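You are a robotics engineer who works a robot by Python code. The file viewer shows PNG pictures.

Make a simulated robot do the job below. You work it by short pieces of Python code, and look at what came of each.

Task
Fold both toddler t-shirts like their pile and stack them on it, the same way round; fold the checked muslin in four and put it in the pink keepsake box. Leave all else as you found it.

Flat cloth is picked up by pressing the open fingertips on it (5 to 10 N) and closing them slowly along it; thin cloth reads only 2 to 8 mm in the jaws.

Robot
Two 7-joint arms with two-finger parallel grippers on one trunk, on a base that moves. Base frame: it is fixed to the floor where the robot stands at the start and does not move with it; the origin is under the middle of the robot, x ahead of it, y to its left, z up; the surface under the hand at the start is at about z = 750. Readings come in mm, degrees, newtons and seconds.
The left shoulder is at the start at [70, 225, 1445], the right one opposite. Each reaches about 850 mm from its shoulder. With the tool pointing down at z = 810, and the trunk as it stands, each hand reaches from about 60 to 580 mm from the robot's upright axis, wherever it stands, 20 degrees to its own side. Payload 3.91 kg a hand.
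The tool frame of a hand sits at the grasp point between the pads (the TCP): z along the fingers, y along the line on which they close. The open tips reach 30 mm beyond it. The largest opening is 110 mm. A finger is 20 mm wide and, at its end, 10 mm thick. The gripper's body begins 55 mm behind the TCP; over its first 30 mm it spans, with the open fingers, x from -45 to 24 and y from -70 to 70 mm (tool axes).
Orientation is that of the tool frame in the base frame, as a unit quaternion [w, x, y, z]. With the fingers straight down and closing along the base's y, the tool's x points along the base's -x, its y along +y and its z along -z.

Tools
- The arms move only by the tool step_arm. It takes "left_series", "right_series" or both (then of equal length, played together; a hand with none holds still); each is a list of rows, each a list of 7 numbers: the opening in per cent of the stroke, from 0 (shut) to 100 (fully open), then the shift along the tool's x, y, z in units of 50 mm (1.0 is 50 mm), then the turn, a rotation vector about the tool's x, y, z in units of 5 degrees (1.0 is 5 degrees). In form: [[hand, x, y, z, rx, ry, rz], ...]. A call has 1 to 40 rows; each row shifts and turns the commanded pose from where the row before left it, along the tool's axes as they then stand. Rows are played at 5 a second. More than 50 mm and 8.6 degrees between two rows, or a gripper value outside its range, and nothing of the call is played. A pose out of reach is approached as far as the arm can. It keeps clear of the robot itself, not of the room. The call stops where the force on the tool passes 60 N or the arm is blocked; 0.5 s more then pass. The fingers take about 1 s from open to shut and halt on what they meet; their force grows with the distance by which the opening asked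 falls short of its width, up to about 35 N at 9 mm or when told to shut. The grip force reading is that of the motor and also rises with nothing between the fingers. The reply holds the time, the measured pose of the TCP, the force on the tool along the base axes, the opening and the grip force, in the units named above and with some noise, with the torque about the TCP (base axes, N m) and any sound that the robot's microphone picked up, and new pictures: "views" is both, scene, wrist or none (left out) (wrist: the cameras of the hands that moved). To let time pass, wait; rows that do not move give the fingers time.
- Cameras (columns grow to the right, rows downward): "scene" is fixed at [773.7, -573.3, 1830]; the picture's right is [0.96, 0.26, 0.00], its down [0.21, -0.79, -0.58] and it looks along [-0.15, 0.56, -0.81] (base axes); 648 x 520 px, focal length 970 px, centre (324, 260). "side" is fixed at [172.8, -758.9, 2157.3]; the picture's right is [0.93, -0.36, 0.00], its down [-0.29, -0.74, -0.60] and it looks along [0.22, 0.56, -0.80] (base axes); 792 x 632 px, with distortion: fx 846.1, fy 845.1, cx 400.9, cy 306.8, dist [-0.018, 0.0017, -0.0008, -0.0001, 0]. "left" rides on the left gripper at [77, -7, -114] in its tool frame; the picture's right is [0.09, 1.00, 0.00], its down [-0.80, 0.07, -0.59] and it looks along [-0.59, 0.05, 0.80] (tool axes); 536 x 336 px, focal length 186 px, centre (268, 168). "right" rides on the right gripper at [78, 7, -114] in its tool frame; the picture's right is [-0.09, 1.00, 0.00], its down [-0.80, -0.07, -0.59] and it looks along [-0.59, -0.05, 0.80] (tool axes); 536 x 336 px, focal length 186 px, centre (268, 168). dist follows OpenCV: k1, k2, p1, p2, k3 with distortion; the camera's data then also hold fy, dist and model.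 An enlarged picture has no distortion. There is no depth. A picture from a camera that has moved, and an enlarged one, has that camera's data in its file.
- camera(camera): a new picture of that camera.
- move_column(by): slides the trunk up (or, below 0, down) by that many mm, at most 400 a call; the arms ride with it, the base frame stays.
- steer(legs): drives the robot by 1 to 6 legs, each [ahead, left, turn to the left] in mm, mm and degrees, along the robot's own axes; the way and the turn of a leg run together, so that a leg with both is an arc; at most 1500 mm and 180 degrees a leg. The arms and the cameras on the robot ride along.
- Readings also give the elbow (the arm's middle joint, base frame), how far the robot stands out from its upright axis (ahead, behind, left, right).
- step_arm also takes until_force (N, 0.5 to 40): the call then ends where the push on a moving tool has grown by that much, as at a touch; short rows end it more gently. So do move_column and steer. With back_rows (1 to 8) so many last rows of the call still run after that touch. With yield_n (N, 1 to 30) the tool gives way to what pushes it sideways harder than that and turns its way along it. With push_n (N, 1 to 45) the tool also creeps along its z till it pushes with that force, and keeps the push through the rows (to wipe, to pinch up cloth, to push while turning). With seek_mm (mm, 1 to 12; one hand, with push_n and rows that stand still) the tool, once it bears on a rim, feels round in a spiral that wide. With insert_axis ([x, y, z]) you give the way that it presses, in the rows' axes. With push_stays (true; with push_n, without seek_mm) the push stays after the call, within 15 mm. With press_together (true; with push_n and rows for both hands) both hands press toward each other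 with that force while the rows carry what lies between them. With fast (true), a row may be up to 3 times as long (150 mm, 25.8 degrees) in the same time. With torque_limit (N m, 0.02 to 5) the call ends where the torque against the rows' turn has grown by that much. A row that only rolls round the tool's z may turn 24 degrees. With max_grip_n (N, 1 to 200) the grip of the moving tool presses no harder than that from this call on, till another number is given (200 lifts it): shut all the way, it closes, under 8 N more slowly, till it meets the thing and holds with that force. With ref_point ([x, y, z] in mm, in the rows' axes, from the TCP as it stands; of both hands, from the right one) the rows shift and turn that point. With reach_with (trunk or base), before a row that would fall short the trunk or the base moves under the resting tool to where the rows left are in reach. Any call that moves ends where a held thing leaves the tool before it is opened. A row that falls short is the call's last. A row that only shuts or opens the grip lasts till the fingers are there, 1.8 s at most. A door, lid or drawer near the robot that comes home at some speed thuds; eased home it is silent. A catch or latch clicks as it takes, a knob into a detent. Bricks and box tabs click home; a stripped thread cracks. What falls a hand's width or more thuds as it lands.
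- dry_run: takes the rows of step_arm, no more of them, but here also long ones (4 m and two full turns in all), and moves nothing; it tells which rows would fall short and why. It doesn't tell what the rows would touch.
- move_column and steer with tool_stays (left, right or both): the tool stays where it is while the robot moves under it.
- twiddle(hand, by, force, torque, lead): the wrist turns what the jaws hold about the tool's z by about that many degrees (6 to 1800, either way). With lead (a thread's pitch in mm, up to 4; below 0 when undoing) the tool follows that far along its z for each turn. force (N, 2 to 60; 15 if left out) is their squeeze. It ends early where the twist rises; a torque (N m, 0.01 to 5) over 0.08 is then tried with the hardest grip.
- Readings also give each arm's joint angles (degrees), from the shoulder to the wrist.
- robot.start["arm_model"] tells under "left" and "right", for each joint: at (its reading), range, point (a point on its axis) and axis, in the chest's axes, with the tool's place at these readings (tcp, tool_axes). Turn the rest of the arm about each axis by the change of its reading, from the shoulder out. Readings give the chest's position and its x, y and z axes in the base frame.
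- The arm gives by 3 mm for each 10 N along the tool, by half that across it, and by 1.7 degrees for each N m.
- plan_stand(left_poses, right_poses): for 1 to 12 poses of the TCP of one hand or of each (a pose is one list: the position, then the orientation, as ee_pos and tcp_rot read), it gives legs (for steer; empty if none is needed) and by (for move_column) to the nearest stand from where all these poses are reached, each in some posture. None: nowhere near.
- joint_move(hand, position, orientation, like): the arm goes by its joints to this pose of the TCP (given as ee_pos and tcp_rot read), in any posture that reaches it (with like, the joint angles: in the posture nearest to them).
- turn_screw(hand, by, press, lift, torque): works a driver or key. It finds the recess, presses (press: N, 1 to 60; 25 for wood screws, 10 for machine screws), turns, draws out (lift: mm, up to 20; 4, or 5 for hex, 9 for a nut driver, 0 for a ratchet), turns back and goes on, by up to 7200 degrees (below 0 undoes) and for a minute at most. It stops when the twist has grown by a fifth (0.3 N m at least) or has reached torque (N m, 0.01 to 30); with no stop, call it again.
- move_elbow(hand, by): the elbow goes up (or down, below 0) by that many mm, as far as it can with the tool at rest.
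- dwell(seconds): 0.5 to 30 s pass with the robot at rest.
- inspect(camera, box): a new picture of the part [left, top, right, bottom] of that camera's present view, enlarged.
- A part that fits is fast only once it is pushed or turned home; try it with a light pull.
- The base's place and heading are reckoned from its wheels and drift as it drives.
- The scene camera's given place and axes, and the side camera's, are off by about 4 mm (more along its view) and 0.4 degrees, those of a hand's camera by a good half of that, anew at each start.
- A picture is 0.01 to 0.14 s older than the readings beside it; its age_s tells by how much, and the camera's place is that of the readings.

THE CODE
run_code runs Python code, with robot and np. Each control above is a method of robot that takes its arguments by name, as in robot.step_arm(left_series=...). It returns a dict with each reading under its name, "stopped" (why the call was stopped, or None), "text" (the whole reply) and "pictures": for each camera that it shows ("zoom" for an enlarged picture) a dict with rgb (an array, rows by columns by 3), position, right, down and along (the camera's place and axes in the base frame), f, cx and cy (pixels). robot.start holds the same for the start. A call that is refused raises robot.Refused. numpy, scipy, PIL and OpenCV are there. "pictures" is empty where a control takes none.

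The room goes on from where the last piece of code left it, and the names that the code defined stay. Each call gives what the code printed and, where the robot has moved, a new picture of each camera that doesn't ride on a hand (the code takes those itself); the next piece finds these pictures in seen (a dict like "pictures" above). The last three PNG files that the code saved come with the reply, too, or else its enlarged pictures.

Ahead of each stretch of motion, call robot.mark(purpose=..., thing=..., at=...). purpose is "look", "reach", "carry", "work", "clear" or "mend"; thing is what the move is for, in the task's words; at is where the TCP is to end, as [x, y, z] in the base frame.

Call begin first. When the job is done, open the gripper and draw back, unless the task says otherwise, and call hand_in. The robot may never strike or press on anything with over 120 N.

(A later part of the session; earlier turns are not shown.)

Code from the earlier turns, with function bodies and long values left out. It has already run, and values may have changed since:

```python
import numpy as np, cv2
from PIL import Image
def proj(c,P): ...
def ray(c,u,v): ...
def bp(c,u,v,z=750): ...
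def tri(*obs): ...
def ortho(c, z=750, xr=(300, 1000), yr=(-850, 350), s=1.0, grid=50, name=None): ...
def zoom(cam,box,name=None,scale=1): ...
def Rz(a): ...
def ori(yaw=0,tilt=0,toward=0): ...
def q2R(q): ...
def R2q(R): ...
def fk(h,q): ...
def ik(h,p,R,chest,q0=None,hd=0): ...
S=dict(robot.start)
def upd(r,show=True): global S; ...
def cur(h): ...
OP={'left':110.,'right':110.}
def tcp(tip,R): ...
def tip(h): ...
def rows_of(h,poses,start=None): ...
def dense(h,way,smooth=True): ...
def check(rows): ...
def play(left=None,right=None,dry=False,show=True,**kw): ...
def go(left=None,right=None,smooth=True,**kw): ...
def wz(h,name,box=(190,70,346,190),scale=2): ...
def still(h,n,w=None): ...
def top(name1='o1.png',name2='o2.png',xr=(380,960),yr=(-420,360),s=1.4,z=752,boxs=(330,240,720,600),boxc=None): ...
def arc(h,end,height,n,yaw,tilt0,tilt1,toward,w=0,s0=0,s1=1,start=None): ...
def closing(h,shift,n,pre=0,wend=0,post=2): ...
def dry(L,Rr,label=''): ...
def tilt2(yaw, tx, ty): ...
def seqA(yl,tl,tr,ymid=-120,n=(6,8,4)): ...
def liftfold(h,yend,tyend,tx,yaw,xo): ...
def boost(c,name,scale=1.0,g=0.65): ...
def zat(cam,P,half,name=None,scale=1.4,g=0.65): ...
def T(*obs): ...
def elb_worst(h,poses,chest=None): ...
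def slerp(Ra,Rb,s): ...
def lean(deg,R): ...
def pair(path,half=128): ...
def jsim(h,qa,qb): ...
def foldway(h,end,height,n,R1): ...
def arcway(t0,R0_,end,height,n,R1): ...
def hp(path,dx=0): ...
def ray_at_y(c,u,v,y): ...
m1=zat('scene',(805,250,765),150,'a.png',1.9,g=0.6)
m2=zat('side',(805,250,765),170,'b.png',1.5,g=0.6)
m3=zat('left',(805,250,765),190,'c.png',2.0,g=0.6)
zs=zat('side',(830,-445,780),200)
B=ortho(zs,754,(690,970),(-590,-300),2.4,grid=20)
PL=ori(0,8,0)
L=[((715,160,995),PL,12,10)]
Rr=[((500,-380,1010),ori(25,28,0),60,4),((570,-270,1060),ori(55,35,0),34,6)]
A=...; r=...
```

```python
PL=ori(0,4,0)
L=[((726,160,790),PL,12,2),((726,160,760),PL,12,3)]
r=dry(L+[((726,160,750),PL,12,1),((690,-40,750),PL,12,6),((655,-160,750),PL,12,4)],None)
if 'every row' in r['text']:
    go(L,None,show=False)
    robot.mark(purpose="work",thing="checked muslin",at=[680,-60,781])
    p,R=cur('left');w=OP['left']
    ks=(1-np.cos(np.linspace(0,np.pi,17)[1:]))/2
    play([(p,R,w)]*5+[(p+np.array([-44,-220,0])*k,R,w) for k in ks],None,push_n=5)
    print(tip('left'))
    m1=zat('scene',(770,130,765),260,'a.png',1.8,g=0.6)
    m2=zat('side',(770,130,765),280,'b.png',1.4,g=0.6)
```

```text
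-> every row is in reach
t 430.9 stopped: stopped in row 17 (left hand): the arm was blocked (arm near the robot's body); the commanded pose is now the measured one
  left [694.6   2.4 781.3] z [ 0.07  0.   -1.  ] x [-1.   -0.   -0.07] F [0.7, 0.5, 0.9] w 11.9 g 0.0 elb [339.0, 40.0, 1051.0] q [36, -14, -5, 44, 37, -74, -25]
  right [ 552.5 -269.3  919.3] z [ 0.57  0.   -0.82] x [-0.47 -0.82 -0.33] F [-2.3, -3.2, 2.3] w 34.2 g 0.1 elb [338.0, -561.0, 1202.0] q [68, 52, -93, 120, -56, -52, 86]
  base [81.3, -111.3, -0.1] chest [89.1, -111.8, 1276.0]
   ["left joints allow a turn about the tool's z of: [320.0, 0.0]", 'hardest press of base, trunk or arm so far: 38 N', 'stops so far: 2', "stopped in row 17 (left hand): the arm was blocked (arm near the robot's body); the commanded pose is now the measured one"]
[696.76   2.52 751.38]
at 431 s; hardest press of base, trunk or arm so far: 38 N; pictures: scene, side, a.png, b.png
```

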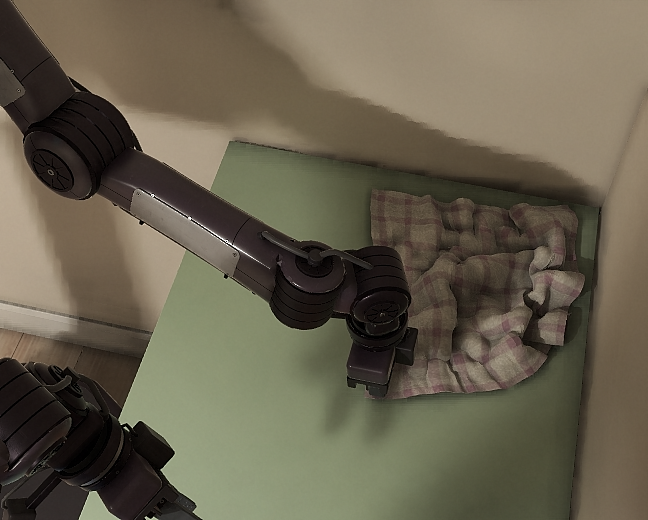

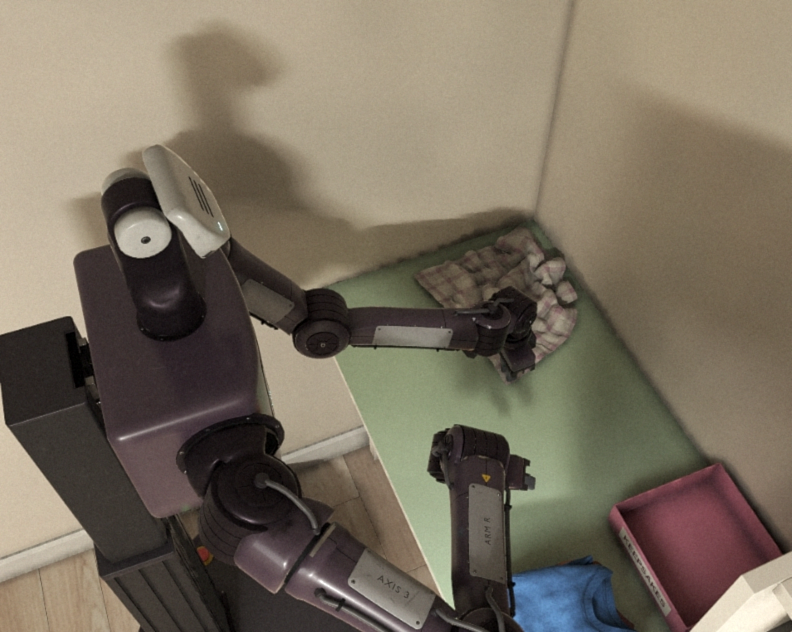

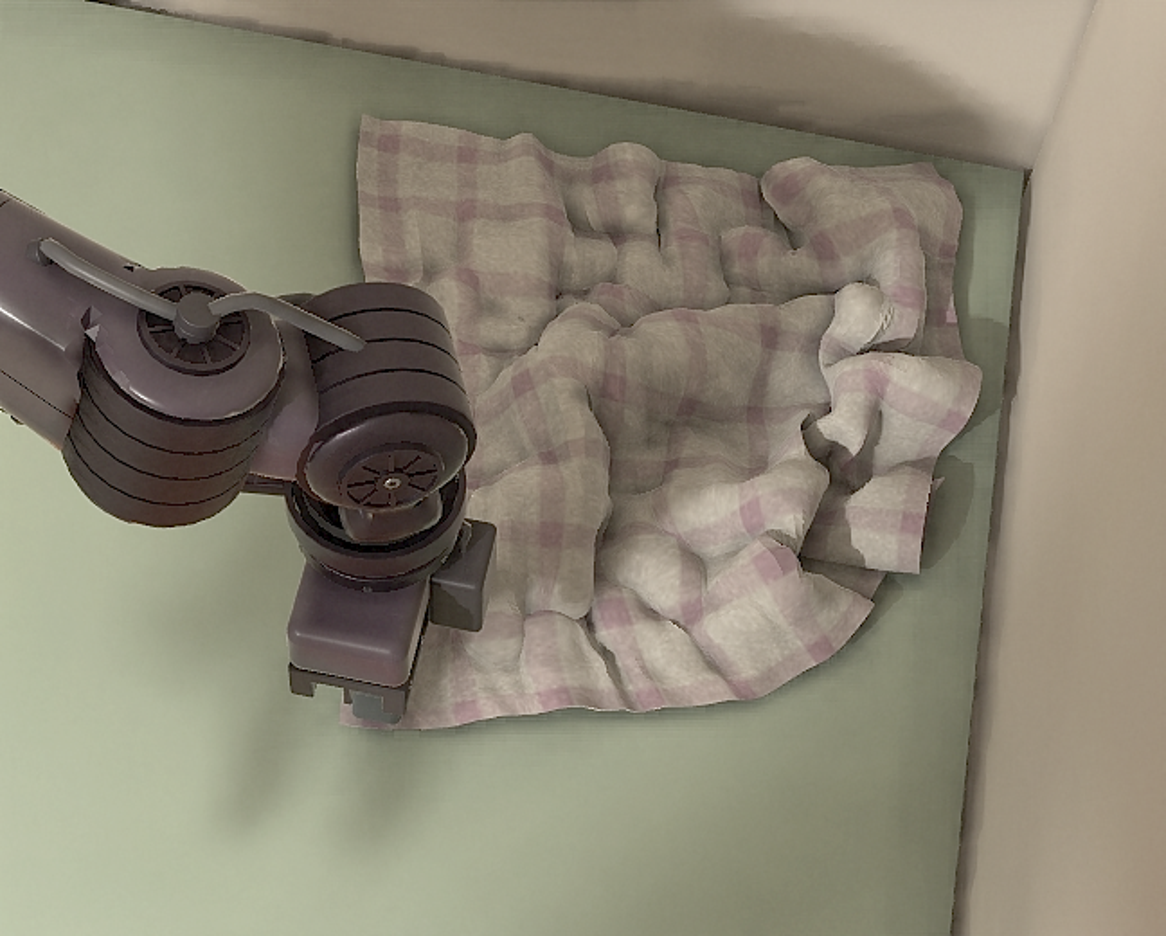

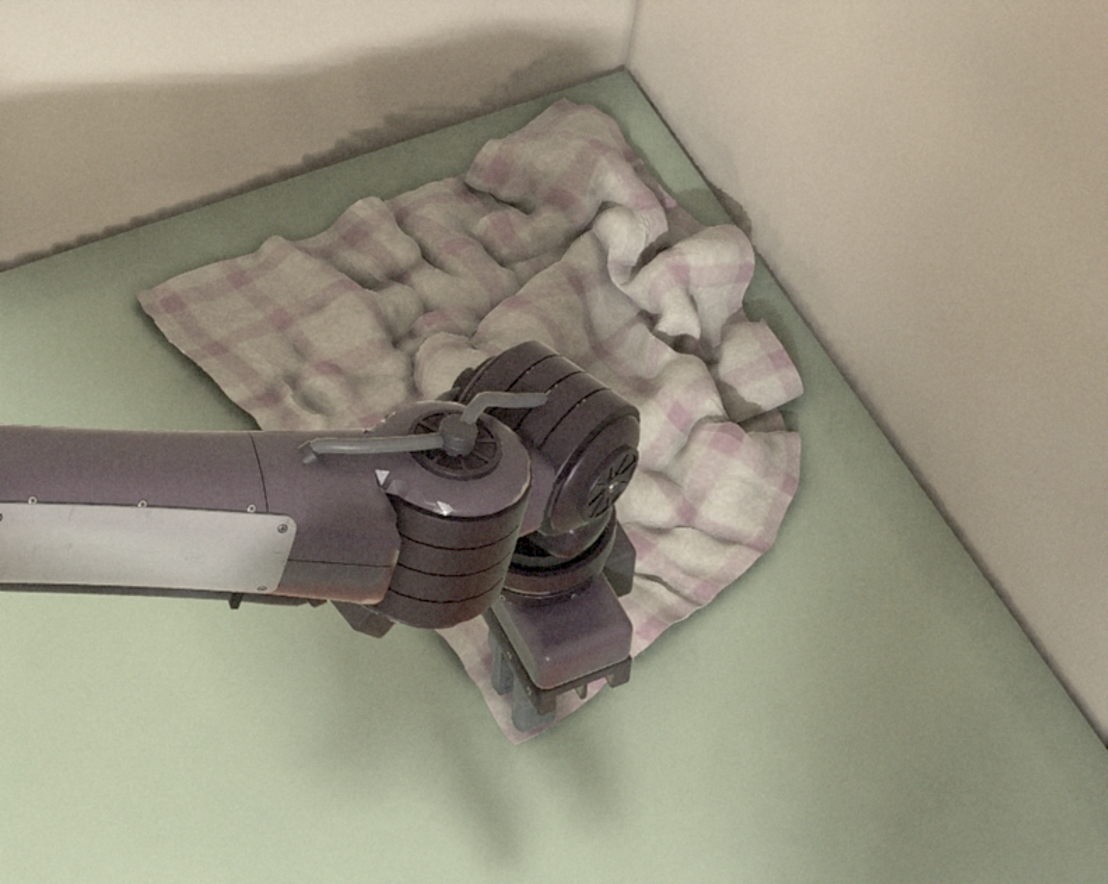

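```python
print('C1',T((m1,341,724),(m2,515,744)),'C2',T((m1,362,114),(m2,137,295)))
tl=tip('left')
L=[(tl+[-3,-8,-1.6],None,12,2),((672,-90,749.8),None,12,6),((655,-150,749.8),None,12,5)]
dry(L,None);print(elb_worst('left',dense('left',L)))
print(S['left_joint angles'])
```

```text
C1 (array([676., -24., 762.]), 2.1) C2 (array([607., 293., 771.]), 0.5)
 -> every row is in reach
[123, 126, 131, 138, 146, 155, 163, 172, 181, 189, 199, 208, 218]
[35.6, -14.0, -4.6, 44.2, 37.2, -73.9, -24.6]
at 431 s; hardest press of base, trunk or arm so far: 38 N; pictures: scene, side
```

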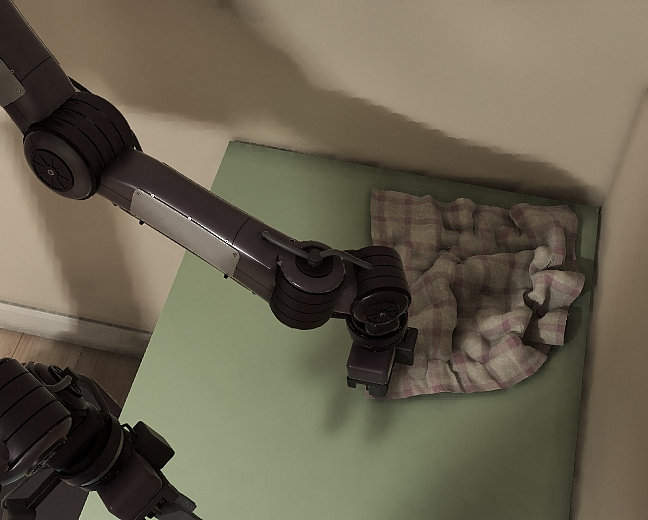

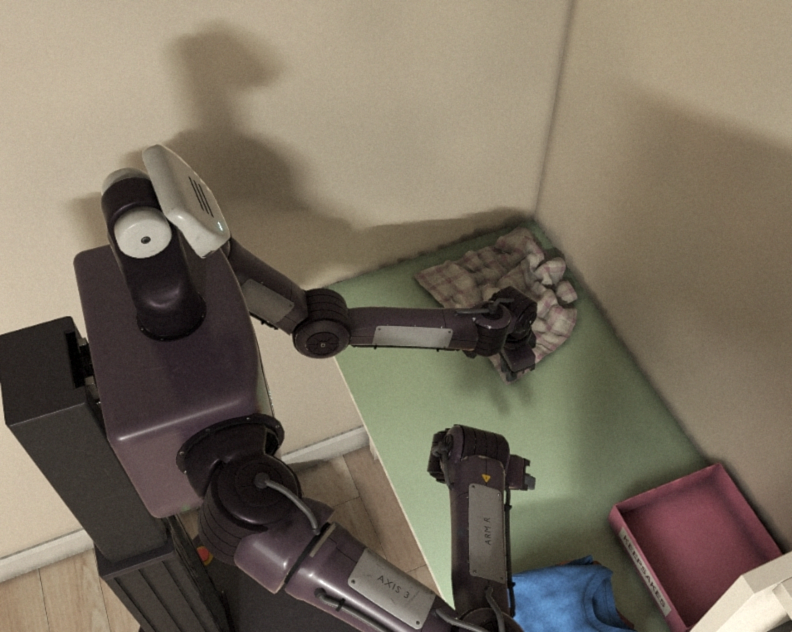

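```python
L=[(tl+[0,-1,-1.6],None,12,1),((690,-18,749.7),None,12,2),((672,-90,749.7),None,12,5),((655,-150,749.7),None,12,5)]
r=dry(L,None)
if 'every row' in r['text']:
    go(L,None)
    print(tip('left'))
    a,b=top(xr=(380,960),yr=(-420,360),s=1.4)
```

```text
-> every row is in reach
t 435.3 stopped: None
  left [ 653.3 -150.8  781.5] z [ 0.07  0.   -1.  ] x [-1.   -0.   -0.07] F [2.5, 2.7, 5.1] w 11.9 g 0.1 elb [349.0, 39.0, 1061.0] q [39, -12, -29, 40, -25, -74, 55]
  right [ 552.5 -269.4  919.6] z [ 0.57  0.   -0.82] x [-0.47 -0.82 -0.33] F [-2.7, -3.3, 1.9] w 34.2 g 0.1 elb [338.0, -561.0, 1202.0] q [68, 52, -93, 120, -56, -52, 86]
  base [81.3, -111.3, -0.1] chest [88.3, -112.6, 1276.8]
   ["left joints allow a turn about the tool's z of: [200.0, -10.0]", 'hardest press of base, trunk or arm so far: 38 N', 'stops so far: 2']
[ 655.4  -150.74  751.57]
at 435 s; hardest press of base, trunk or arm so far: 38 N; pictures: scene, side, o1.png, o2.png
```

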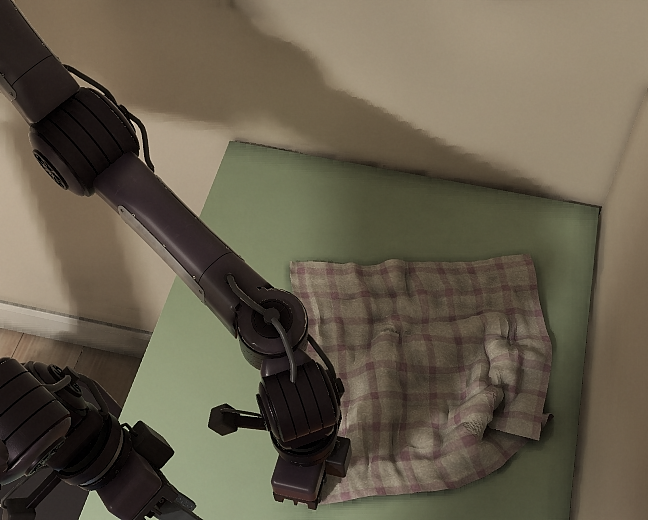

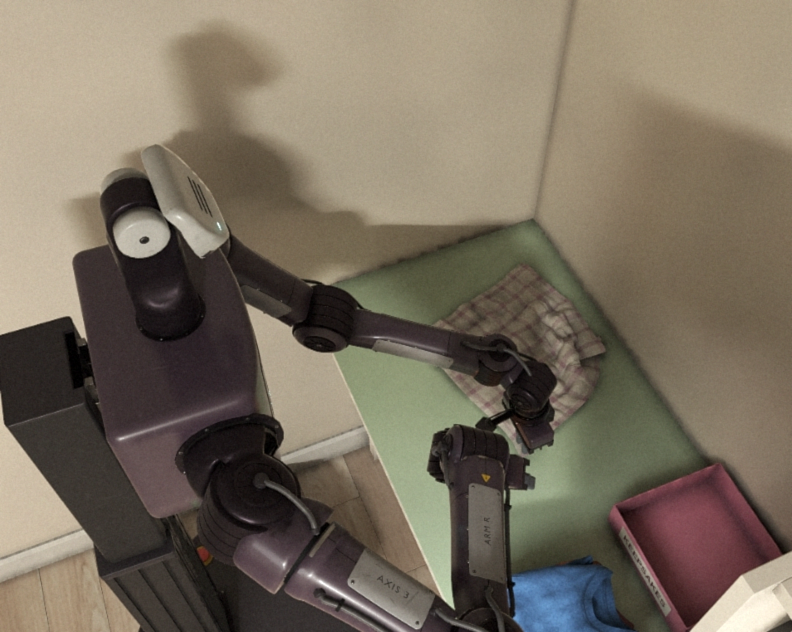

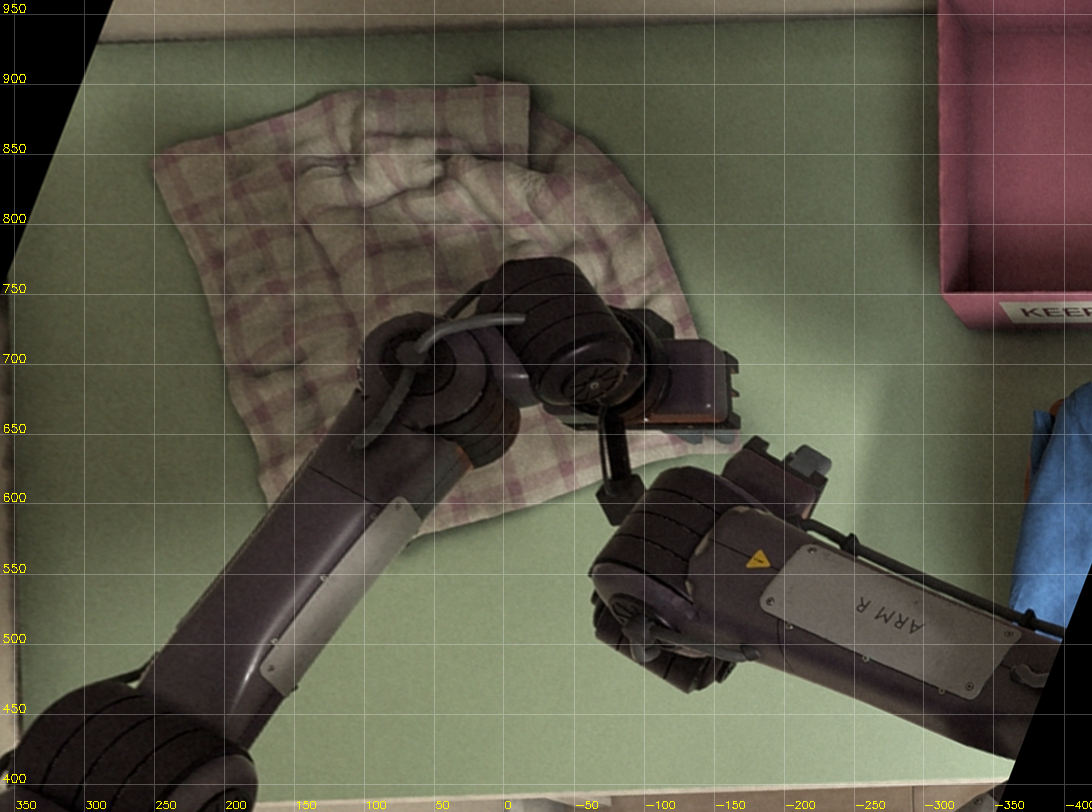

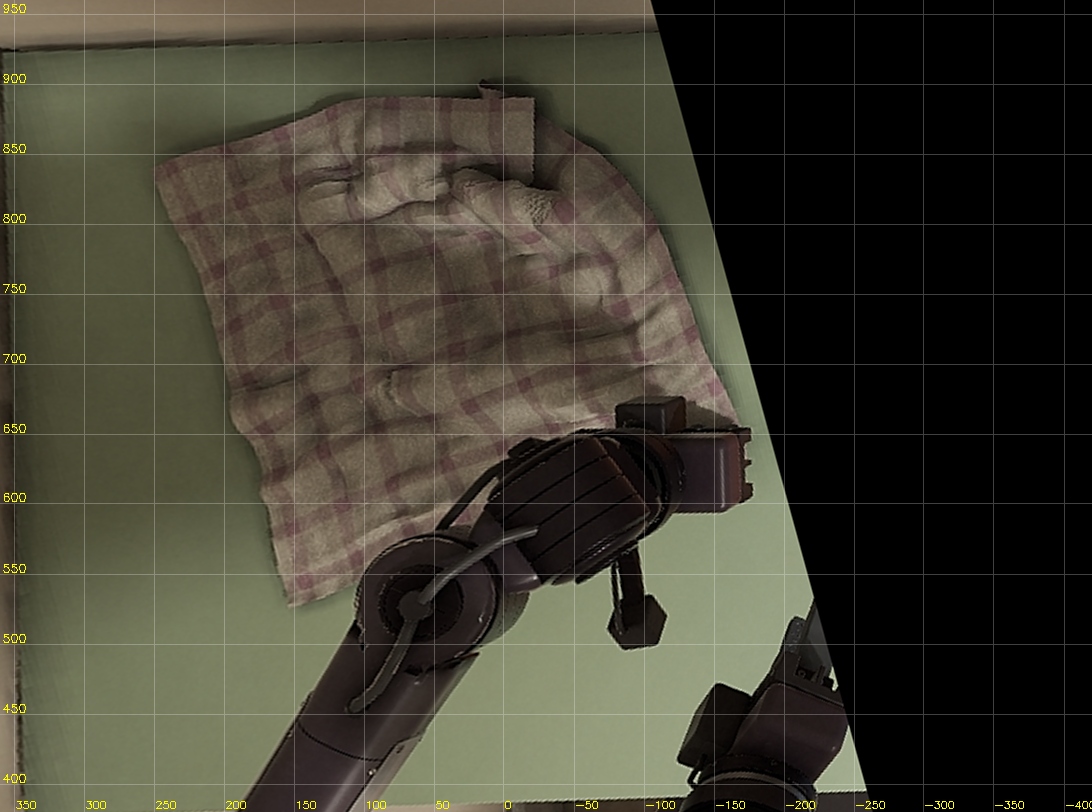

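```python
GL=ori(-72,3,18);GR=ori(108,3,18)
L=[((655,-148,785),None,14,2),((620,-30,825),ori(-22,8,0),24,5),((565,110,825),ori(-58,6,10),30,6),((545,143,812),GL,30,3)]
Rr=[(None,None,None,3),((610,-220,860),ori(85,18,8),32,7),((643,-156,812),GR,30,6)]
r=dry(L,Rr);print(elb_worst('left',dense('left',L)),elb_worst('right',dense('right',Rr)))
```

```text
-> left hand would fall short: row 10, 11 (row 10: the arm would meet the robot's body; short by 25.0 mm and 6.0 degrees; another posture of the arm reaches the last pose; with reach_with the robot looks for a place from which the rows are in reach)
[205, 187, 158, 126, 97, 70, 44, 24, 4, -13, -30, -45, -57, -64, -69, -73] [68, 68, 68, 69, 71, 72, 75, 79, 84, 92, 101, 114, 128, 144, 163, 185]
at 435 s; hardest press of base, trunk or arm so far: 38 N; pictures: scene, side
```

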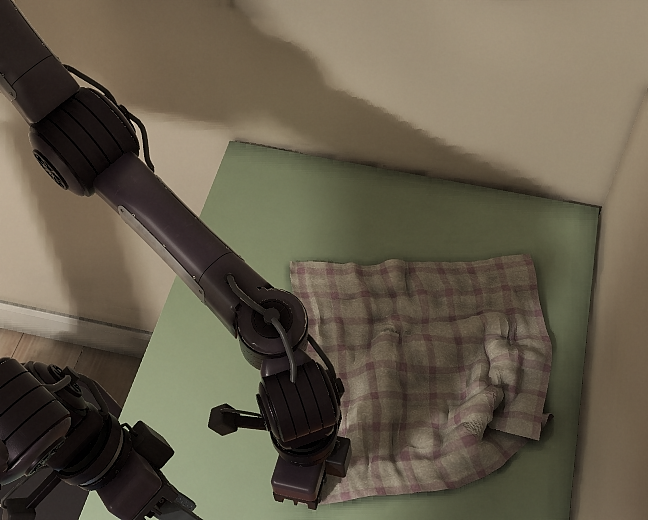

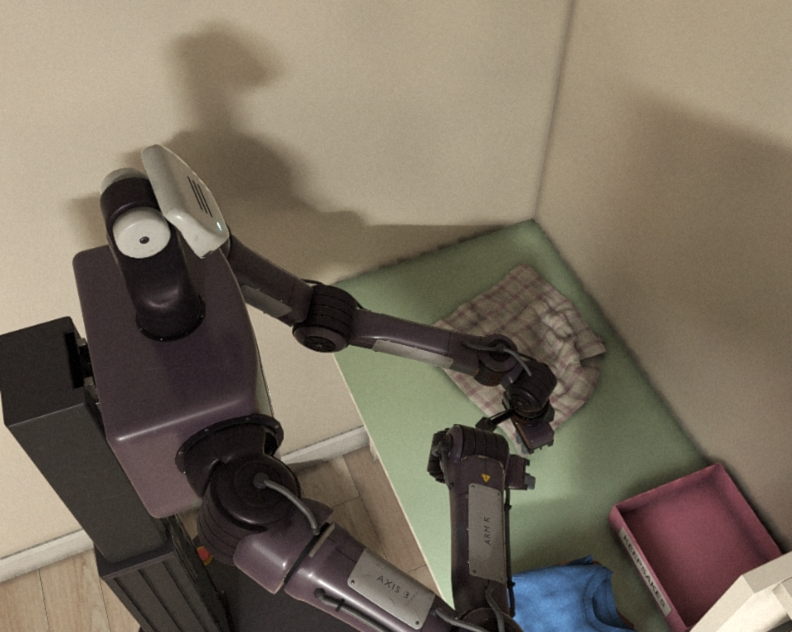

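```python
cands={
'late':[((655,-148,785),None,14,2),((625,-30,815),ori(-5,8,0),24,4),((580,120,815),ori(-20,8,5),30,5),((545,143,808),GL,30,7)],
'fwd':[((655,-148,785),None,14,2),((640,-30,815),ori(-20,16,0),24,4),((590,110,815),ori(-50,16,5),30,6),((545,143,808),GL,30,6)],
'early':[((655,-148,785),None,14,2),((660,-30,812),ori(-45,12,0),24,6),((600,110,812),ori(-68,10,5),30,6),((545,143,808),GL,30,4)],
}
Rr=[(None,None,None,4),((610,-220,860),ori(85,18,8),32,7),((643,-156,812),GR,30,7)]
for k,L in cands.items(): dry(L,Rr,k)
```

```text
late -> every row is in reach
fwd -> every row is in reach
early -> every row is in reach
at 435 s; hardest press of base, trunk or arm so far: 38 N; pictures: scene, side
```

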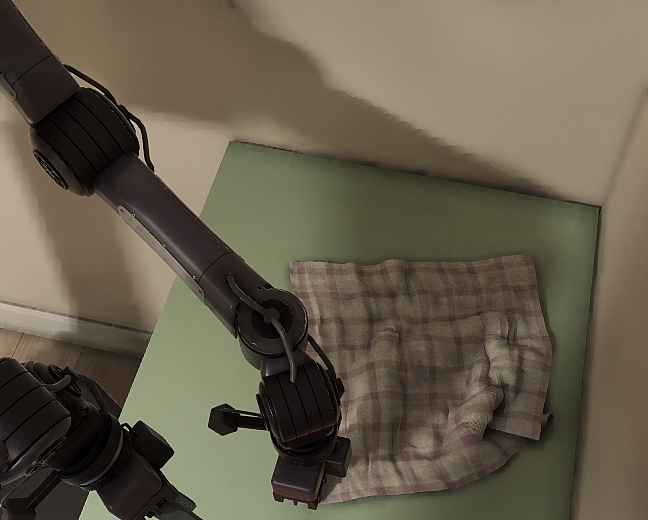

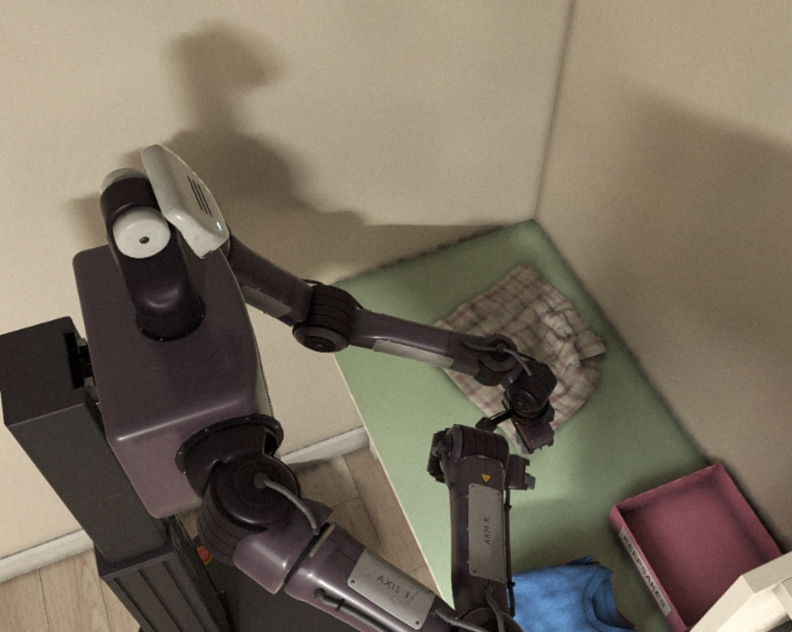

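```python
L=[((655,-148,785),None,14,2),((660,-30,812),ori(-45,12,0),24,6),((600,105,812),ori(-68,10,5),30,6),((570,130,808),ori(-72,7,18),30,2)]
Rr=[(None,None,None,3),((610,-220,860),ori(85,18,8),32,7),((640,-158,812),GR,30,6)]
r=dry(L,Rr)
if 'every row' in r['text']:
    robot.mark(purpose="reach",thing="checked muslin near corners",at=[545,143,783])
    go(L,Rr)
    zl=zat('left',(550,130,753),80);zr=zat('right',(655,-140,753),80)
    A=ortho(zl,753,(490,630),(70,210),4,grid=20);B=ortho(zr,753,(590,730),(-220,-80),4,grid=20)
    Image.fromarray((255*(np.hstack([A,B])/255.)**0.7).astype(np.uint8)).save('a.png')
```

```text
-> every row is in reach
t 439.9 stopped: None
  left [565.4 129.6 835.6] z [ 0.12  0.04 -0.99] x [-0.31  0.95  0.  ] F [1.8, 0.8, 0.4] w 29.0 g 0.2 elb [203.0, 106.0, 980.0] q [6, -2, 12, 96, -49, -96, -35]
  right [ 638.6 -158.2  841.8] z [ 0.05  0.02 -1.  ] x [ 0.31 -0.95 -0.  ] F [-0.3, -1.5, 1.6] w 31.0 g 0.0 elb [441.0, -367.0, 1195.0] q [75, 10, -98, 58, -70, -8, 30]
  base [81.3, -111.2, -0.1] chest [88.9, -110.7, 1276.1]
   ["left joints allow a turn about the tool's z of: [160.0, -300.0]", "right joints allow a turn about the tool's z of: [270.0, -230.0]", 'hardest press of base, trunk or arm so far: 38 N', 'stops so far: 2']
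at 440 s; hardest press of base, trunk or arm so far: 38 N; pictures: scene, side, a.png
```

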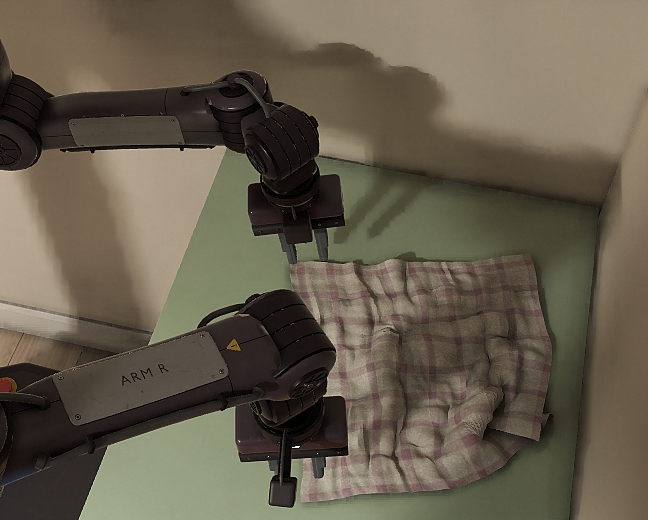

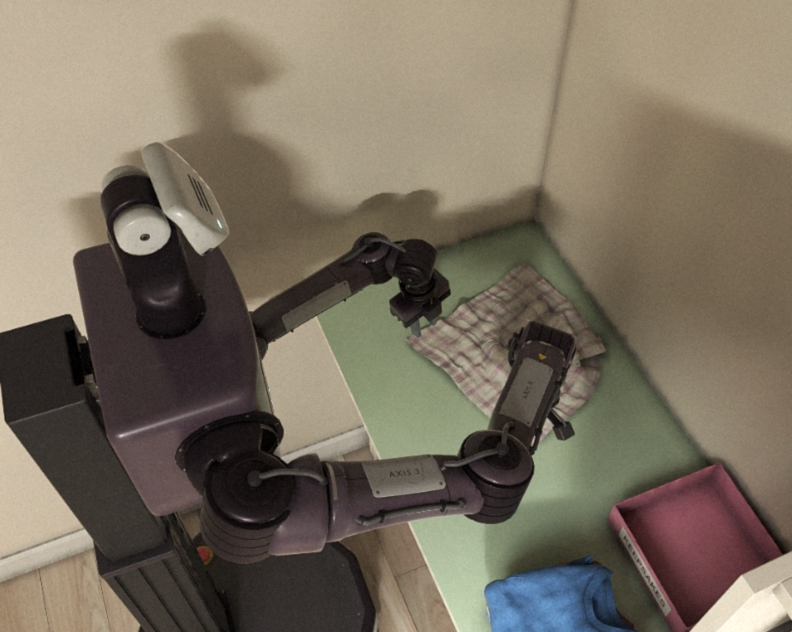

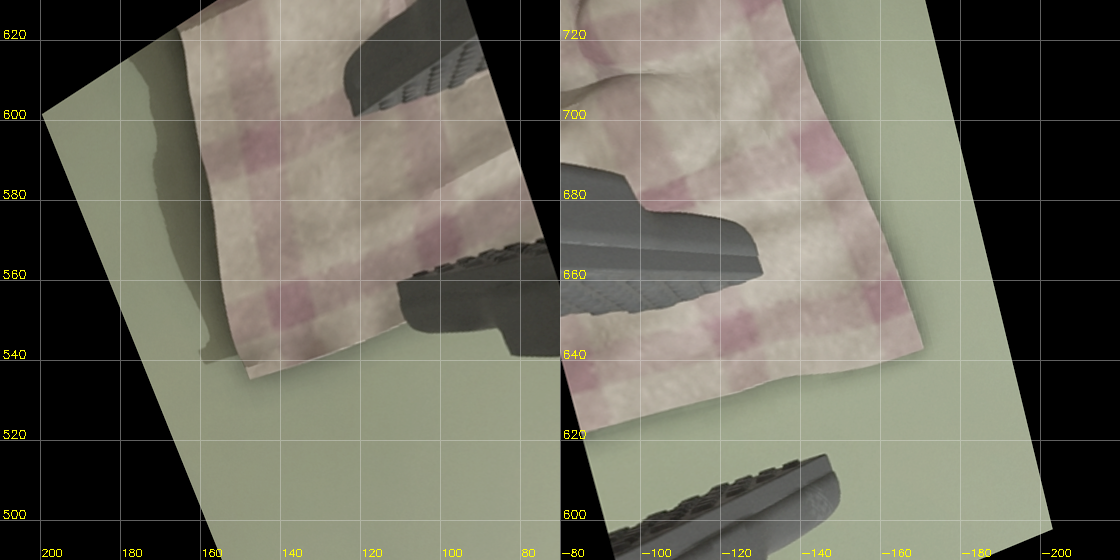

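```python
GL=ori(-71,3,19);GR=ori(106,3,16)
L=[((553,142,780),GL,30,3),((550.7,143,757),GL,30,3)]
Rr=[((650,-156,780),GR,30,3),((651.8,-156,757),GR,30,3)]
r=dry(L+[((556,145,748),GL,30,1)],Rr+[((664,-152,748),GR,30,1)])
if 'every row' in r['text']:
    go(L,Rr)
    wz('left','a.png',box=(170,50,366,200),scale=1.0);wz('right','b.png',box=(170,50,366,200),scale=1.0)
```

```text
-> every row is in reach
t 442.3 stopped: None
  left [549.4 142.6 787.1] z [ 0.05  0.01 -1.  ] x [-0.32  0.95 -0.01] F [0.6, 0.1, -0.2] w 29.0 g 0.0 elb [196.0, 123.0, 979.0] q [4, 1, 12, 89, -48, -90, -35]
  right [ 650.7 -156.4  787.3] z [ 0.06  0.01 -1.  ] x [ 0.27 -0.96  0.01] F [0.5, -0.8, 1.9] w 31.0 g 0.0 elb [433.0, -331.0, 1167.0] q [70, 3, -101, 43, -64, -7, 25]
  base [81.3, -111.3, -0.1] chest [88.9, -110.1, 1276.1]
   ["left joints allow a turn about the tool's z of: [170.0, -320.0]", "right joints allow a turn about the tool's z of: [260.0, -230.0]", 'hardest press of base, trunk or arm so far: 38 N', 'stops so far: 2']
at 442 s; hardest press of base, trunk or arm so far: 38 N; pictures: scene, side, a.png, b.png
```

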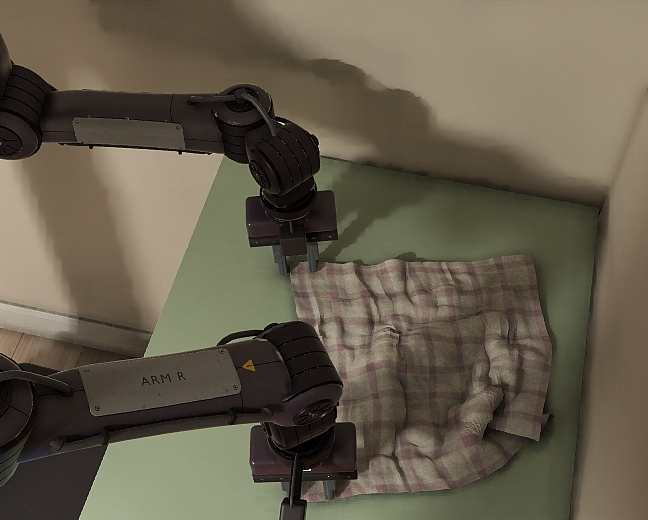

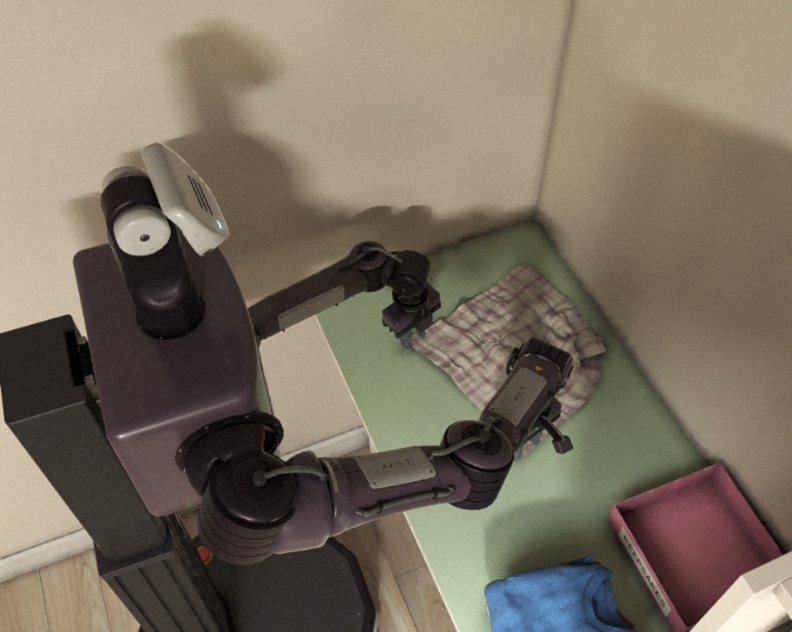

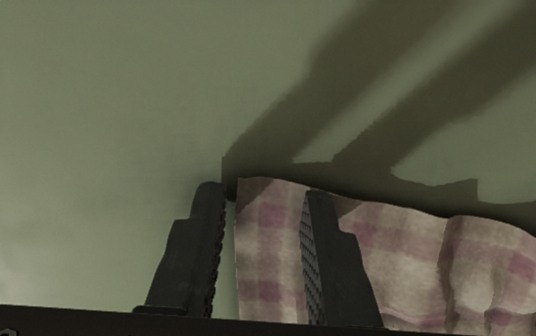

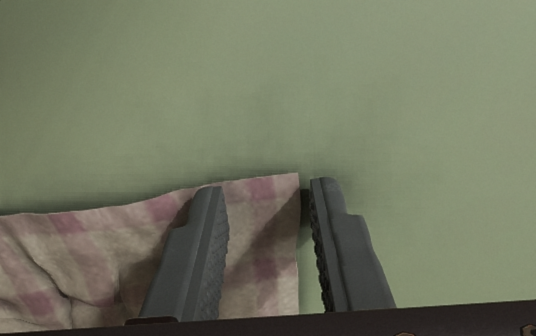

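```python
robot.mark(purpose="work",thing="checked muslin near corners",at=[560,146,820])
play(closing('left',(0.946*11,0.326*11,0),8,pre=4,post=3),closing('right',(0.96*11,0.276*11,0),8,pre=4,post=3),push_n=7)
tl,tr=tip('left'),tip('right');print(tl,tr,np.linalg.norm(tl-tr))
L=[(tl+[0,0,8],None,0,2),(tl+[4,2,50],ori(-71,12,19),0,3)];Rr=[(tr+[0,0,8],None,0,2),(tr+[4,2,50],ori(109,12,19),0,3)]
r=dry(L,Rr)
if 'every row' in r['text']:
    go(L,Rr)
    wz('left','a.png',box=(130,20,406,220),scale=1.0);wz('right','b.png',box=(130,20,406,220),scale=1.0)
```

```text
t 445.5 stopped: None
  left [561.  145.4 780.8] z [ 0.05  0.01 -1.  ] x [-0.32  0.95 -0.  ] F [-0.4, -0.7, 6.8] w 6.4 g 15.8 elb [207.0, 133.0, 981.0] q [6, 3, 11, 85, -47, -88, -35]
  right [ 661.5 -153.5  780.8] z [ 0.05  0.02 -1.  ] x [ 0.28 -0.96 -0.  ] F [-2.0, -1.7, 6.7] w 0.0 g 4.1 elb [430.0, -303.0, 1164.0] q [69, -3, -102, 32, -63, -3, 20]
  base [81.3, -111.3, -0.1] chest [87.0, -110.4, 1276.1]
   ["left joints allow a turn about the tool's z of: [200.0, -270.0]", "right joints allow a turn about the tool's z of: [260.0, -220.0]", 'hardest press of base, trunk or arm so far: 38 N', 'stops so far: 2']
[562.65 145.85 750.85] [ 662.98 -153.03  750.84] 315.2693000214167
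 -> every row is in reach
t 447.1 stopped: None
  left [560.7 146.2 827.1] z [ 0.19  0.07 -0.98] x [-0.33  0.95  0.  ] F [2.4, 0.5, 1.1] w 1.7 g 35.2 elb [182.0, 137.0, 978.0] q [2, 4, 9, 98, -48, -88, -32]
  right [ 660.8 -153.1  828.5] z [ 0.2   0.06 -0.98] x [ 0.32 -0.95  0.01] F [-0.1, -0.6, 0.1] w 0.0 g 4.6 elb [436.0, -382.0, 1185.0] q [73, 12, -99, 62, -60, -15, 28]
  base [81.3, -111.2, -0.1] chest [89.0, -110.0, 1276.1]
   ["left joints allow a turn about the tool's z of: [180.0, -320.0]", "right joints allow a turn about the tool's z of: [260.0, -230.0]", 'hardest press of base, trunk or arm so far: 38 N', 'stops so far: 2']
at 447 s; hardest press of base, trunk or arm so far: 38 N; pictures: scene, side, a.png, b.png
```

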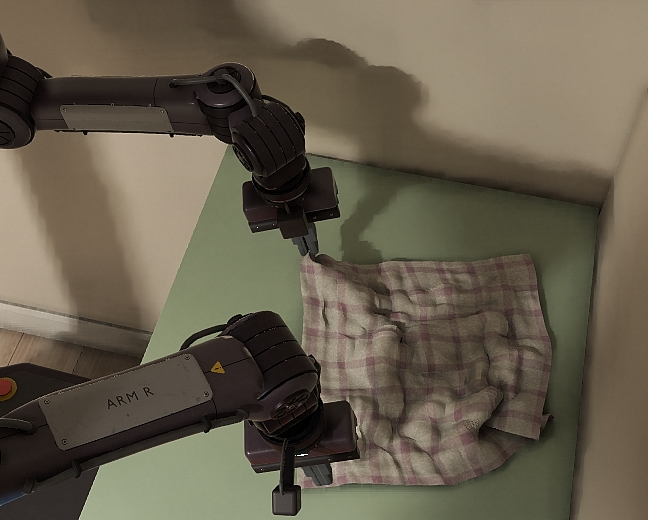

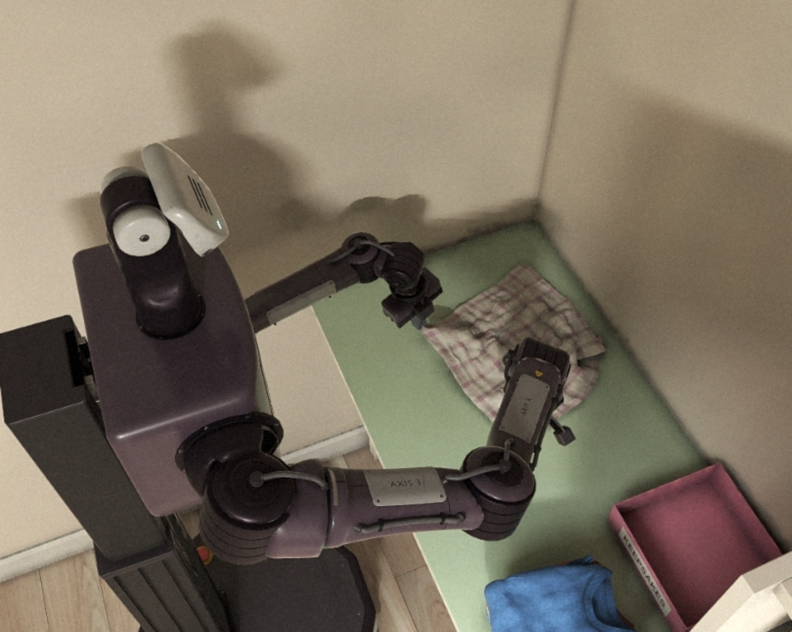

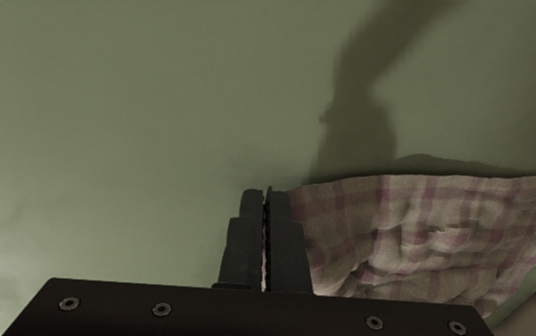

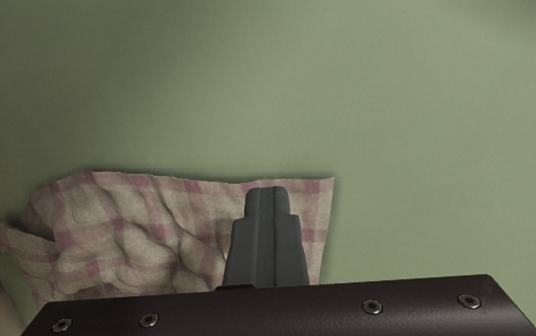

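```python
zr=zat('right',(665,-130,753),80)
B=ortho(zr,753,(590,730),(-220,-60),5,grid=20)
zs=zat('scene',(660,-130,753),80)
A=ortho(zs,753,(590,730),(-220,-60),5,grid=20)
Image.fromarray((255*(np.hstack([B,A])/255.)**0.7).astype(np.uint8)).save('a.png')
print(tip('right'),tip('left'))
```

```text
[ 666.82 -151.26  799.17] [566.35 148.26 797.71]
at 447 s; hardest press of base, trunk or arm so far: 38 N; pictures: a.png
```

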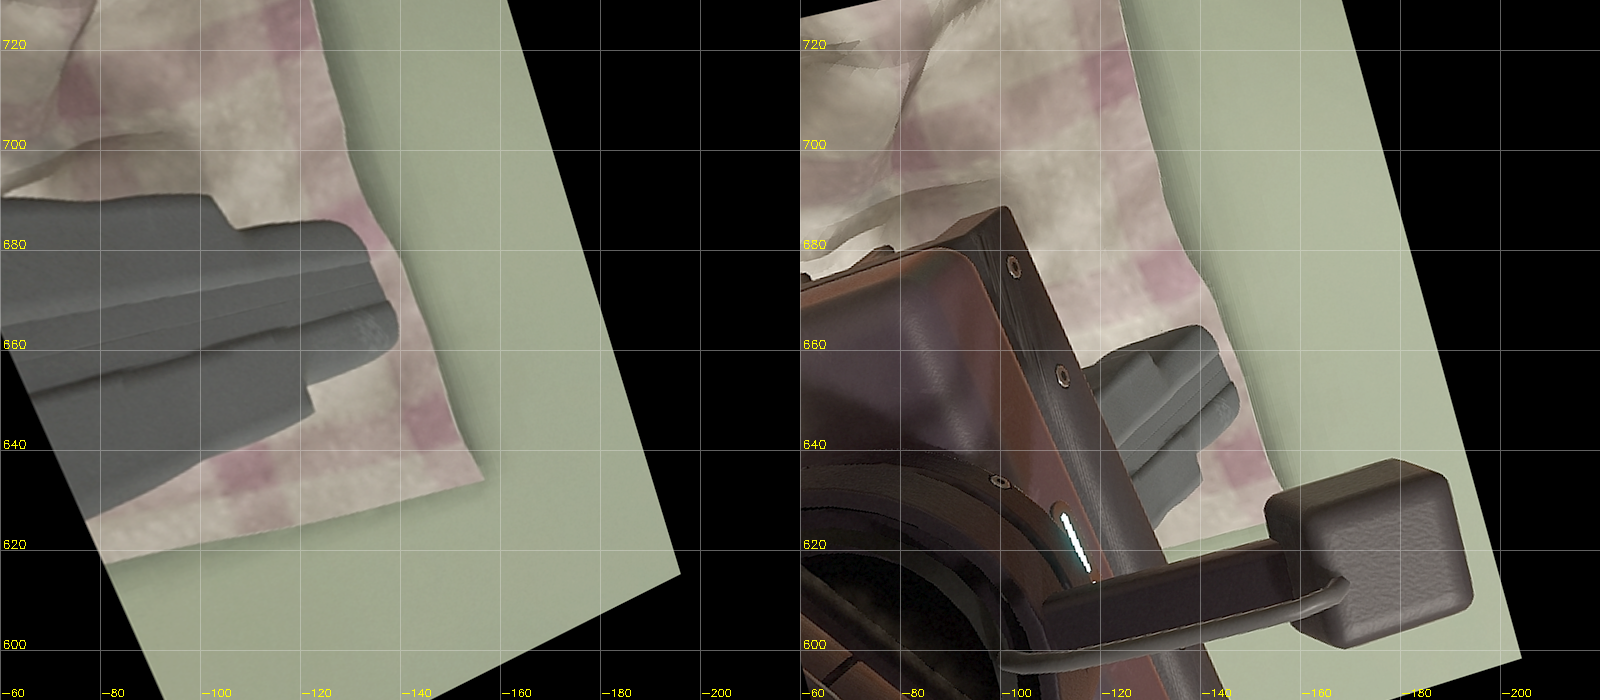

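```python
robot.mark(purpose="mend",thing="checked muslin near right corner",at=[650,-139,781])
GR=ori(105,0,0)
Rr=[((652,-140,778),GR,27,4),((650.5,-139,756),GR,27,3)]
r=dry(None,Rr)
if 'every row' in r['text']:
    go(None,Rr,show=False)
    wz('right','a.png',box=(170,50,366,200),scale=1.0)
    play(None,closing('right',(0.97*4,0.25*4,0),11,pre=4,post=3),push_n=7)
    wz('right','b.png',box=(170,50,366,200),scale=1.0)
    print(tip('right'))
```

```text
-> every row is in reach
t 457.0 stopped: None
  left [560.4 146.2 827. ] z [ 0.2   0.07 -0.98] x [-0.32  0.95  0.  ] F [1.2, 0.4, 0.6] w 1.7 g 34.8 elb [181.0, 140.0, 978.0] q [1, 4, 8, 98, -47, -88, -32]
  right [ 656.  -136.9  780.9] z [ 0. -0. -1.] x [ 0.26 -0.96  0.  ] F [-2.3, -1.2, 7.2] w 0.0 g 27.3 elb [421.0, -261.0, 1161.0] q [68, -11, -103, 19, -66, 0, 17]
  base [81.3, -111.3, -0.1] chest [87.7, -109.6, 1276.1]
   ["right joints allow a turn about the tool's z of: [250.0, -220.0]", 'hardest press of base, trunk or arm so far: 38 N', 'stops so far: 2']
[ 656.05 -136.94  750.9 ]
at 457 s; hardest press of base, trunk or arm so far: 38 N; pictures: scene, side, a.png, b.png
```

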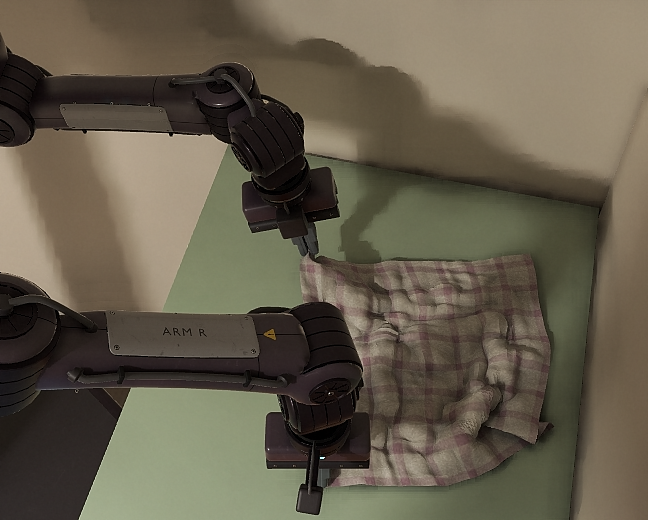

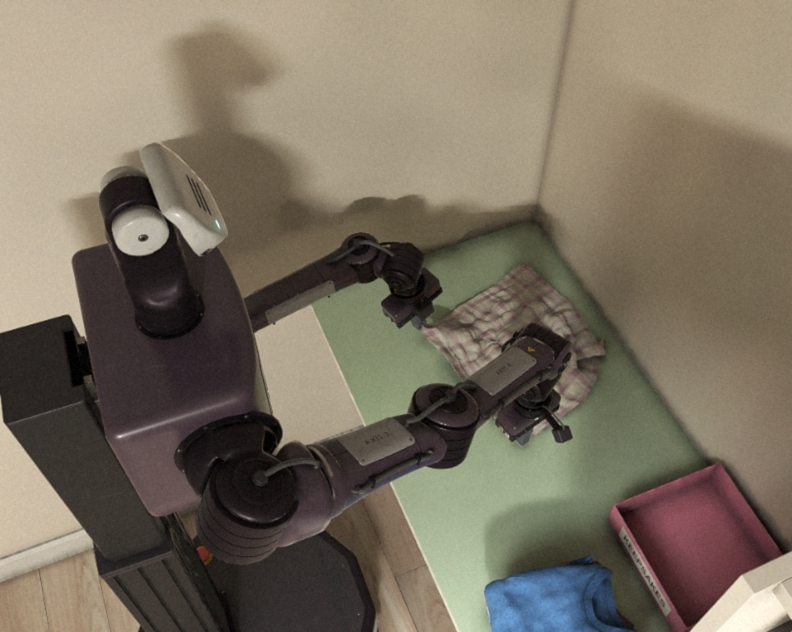

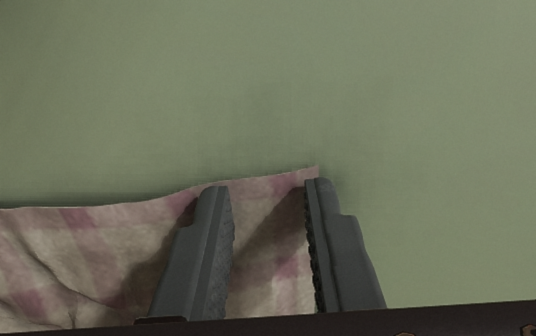

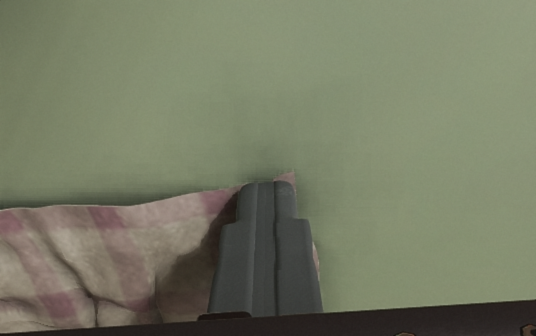

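```python
tr=tip('right')
go(None,[(tr+[0,0,12],None,0,2),(tr+[2,0,22],ori(105,0,0),42,4)],show=False)
print(tip('right'),S['right_joint angles'])
zr=zat('right',(665,-135,753),70,'b.png',1.6)
B=ortho(zr,752,(600,730),(-200,-70),5,grid=10)
Image.fromarray((255*(B/255.)**0.7).astype(np.uint8)).save('a.png')
zl=zat('left',(650,-100,755),90,'c.png',1.6)
```

```text
[ 657.17 -137.27  770.9 ] [70.0, -6.6, -100.2, 27.6, -68.8, -2.4, 20.2]
at 459 s; hardest press of base, trunk or arm so far: 38 N; pictures: scene, side, b.png, a.png, c.png
```

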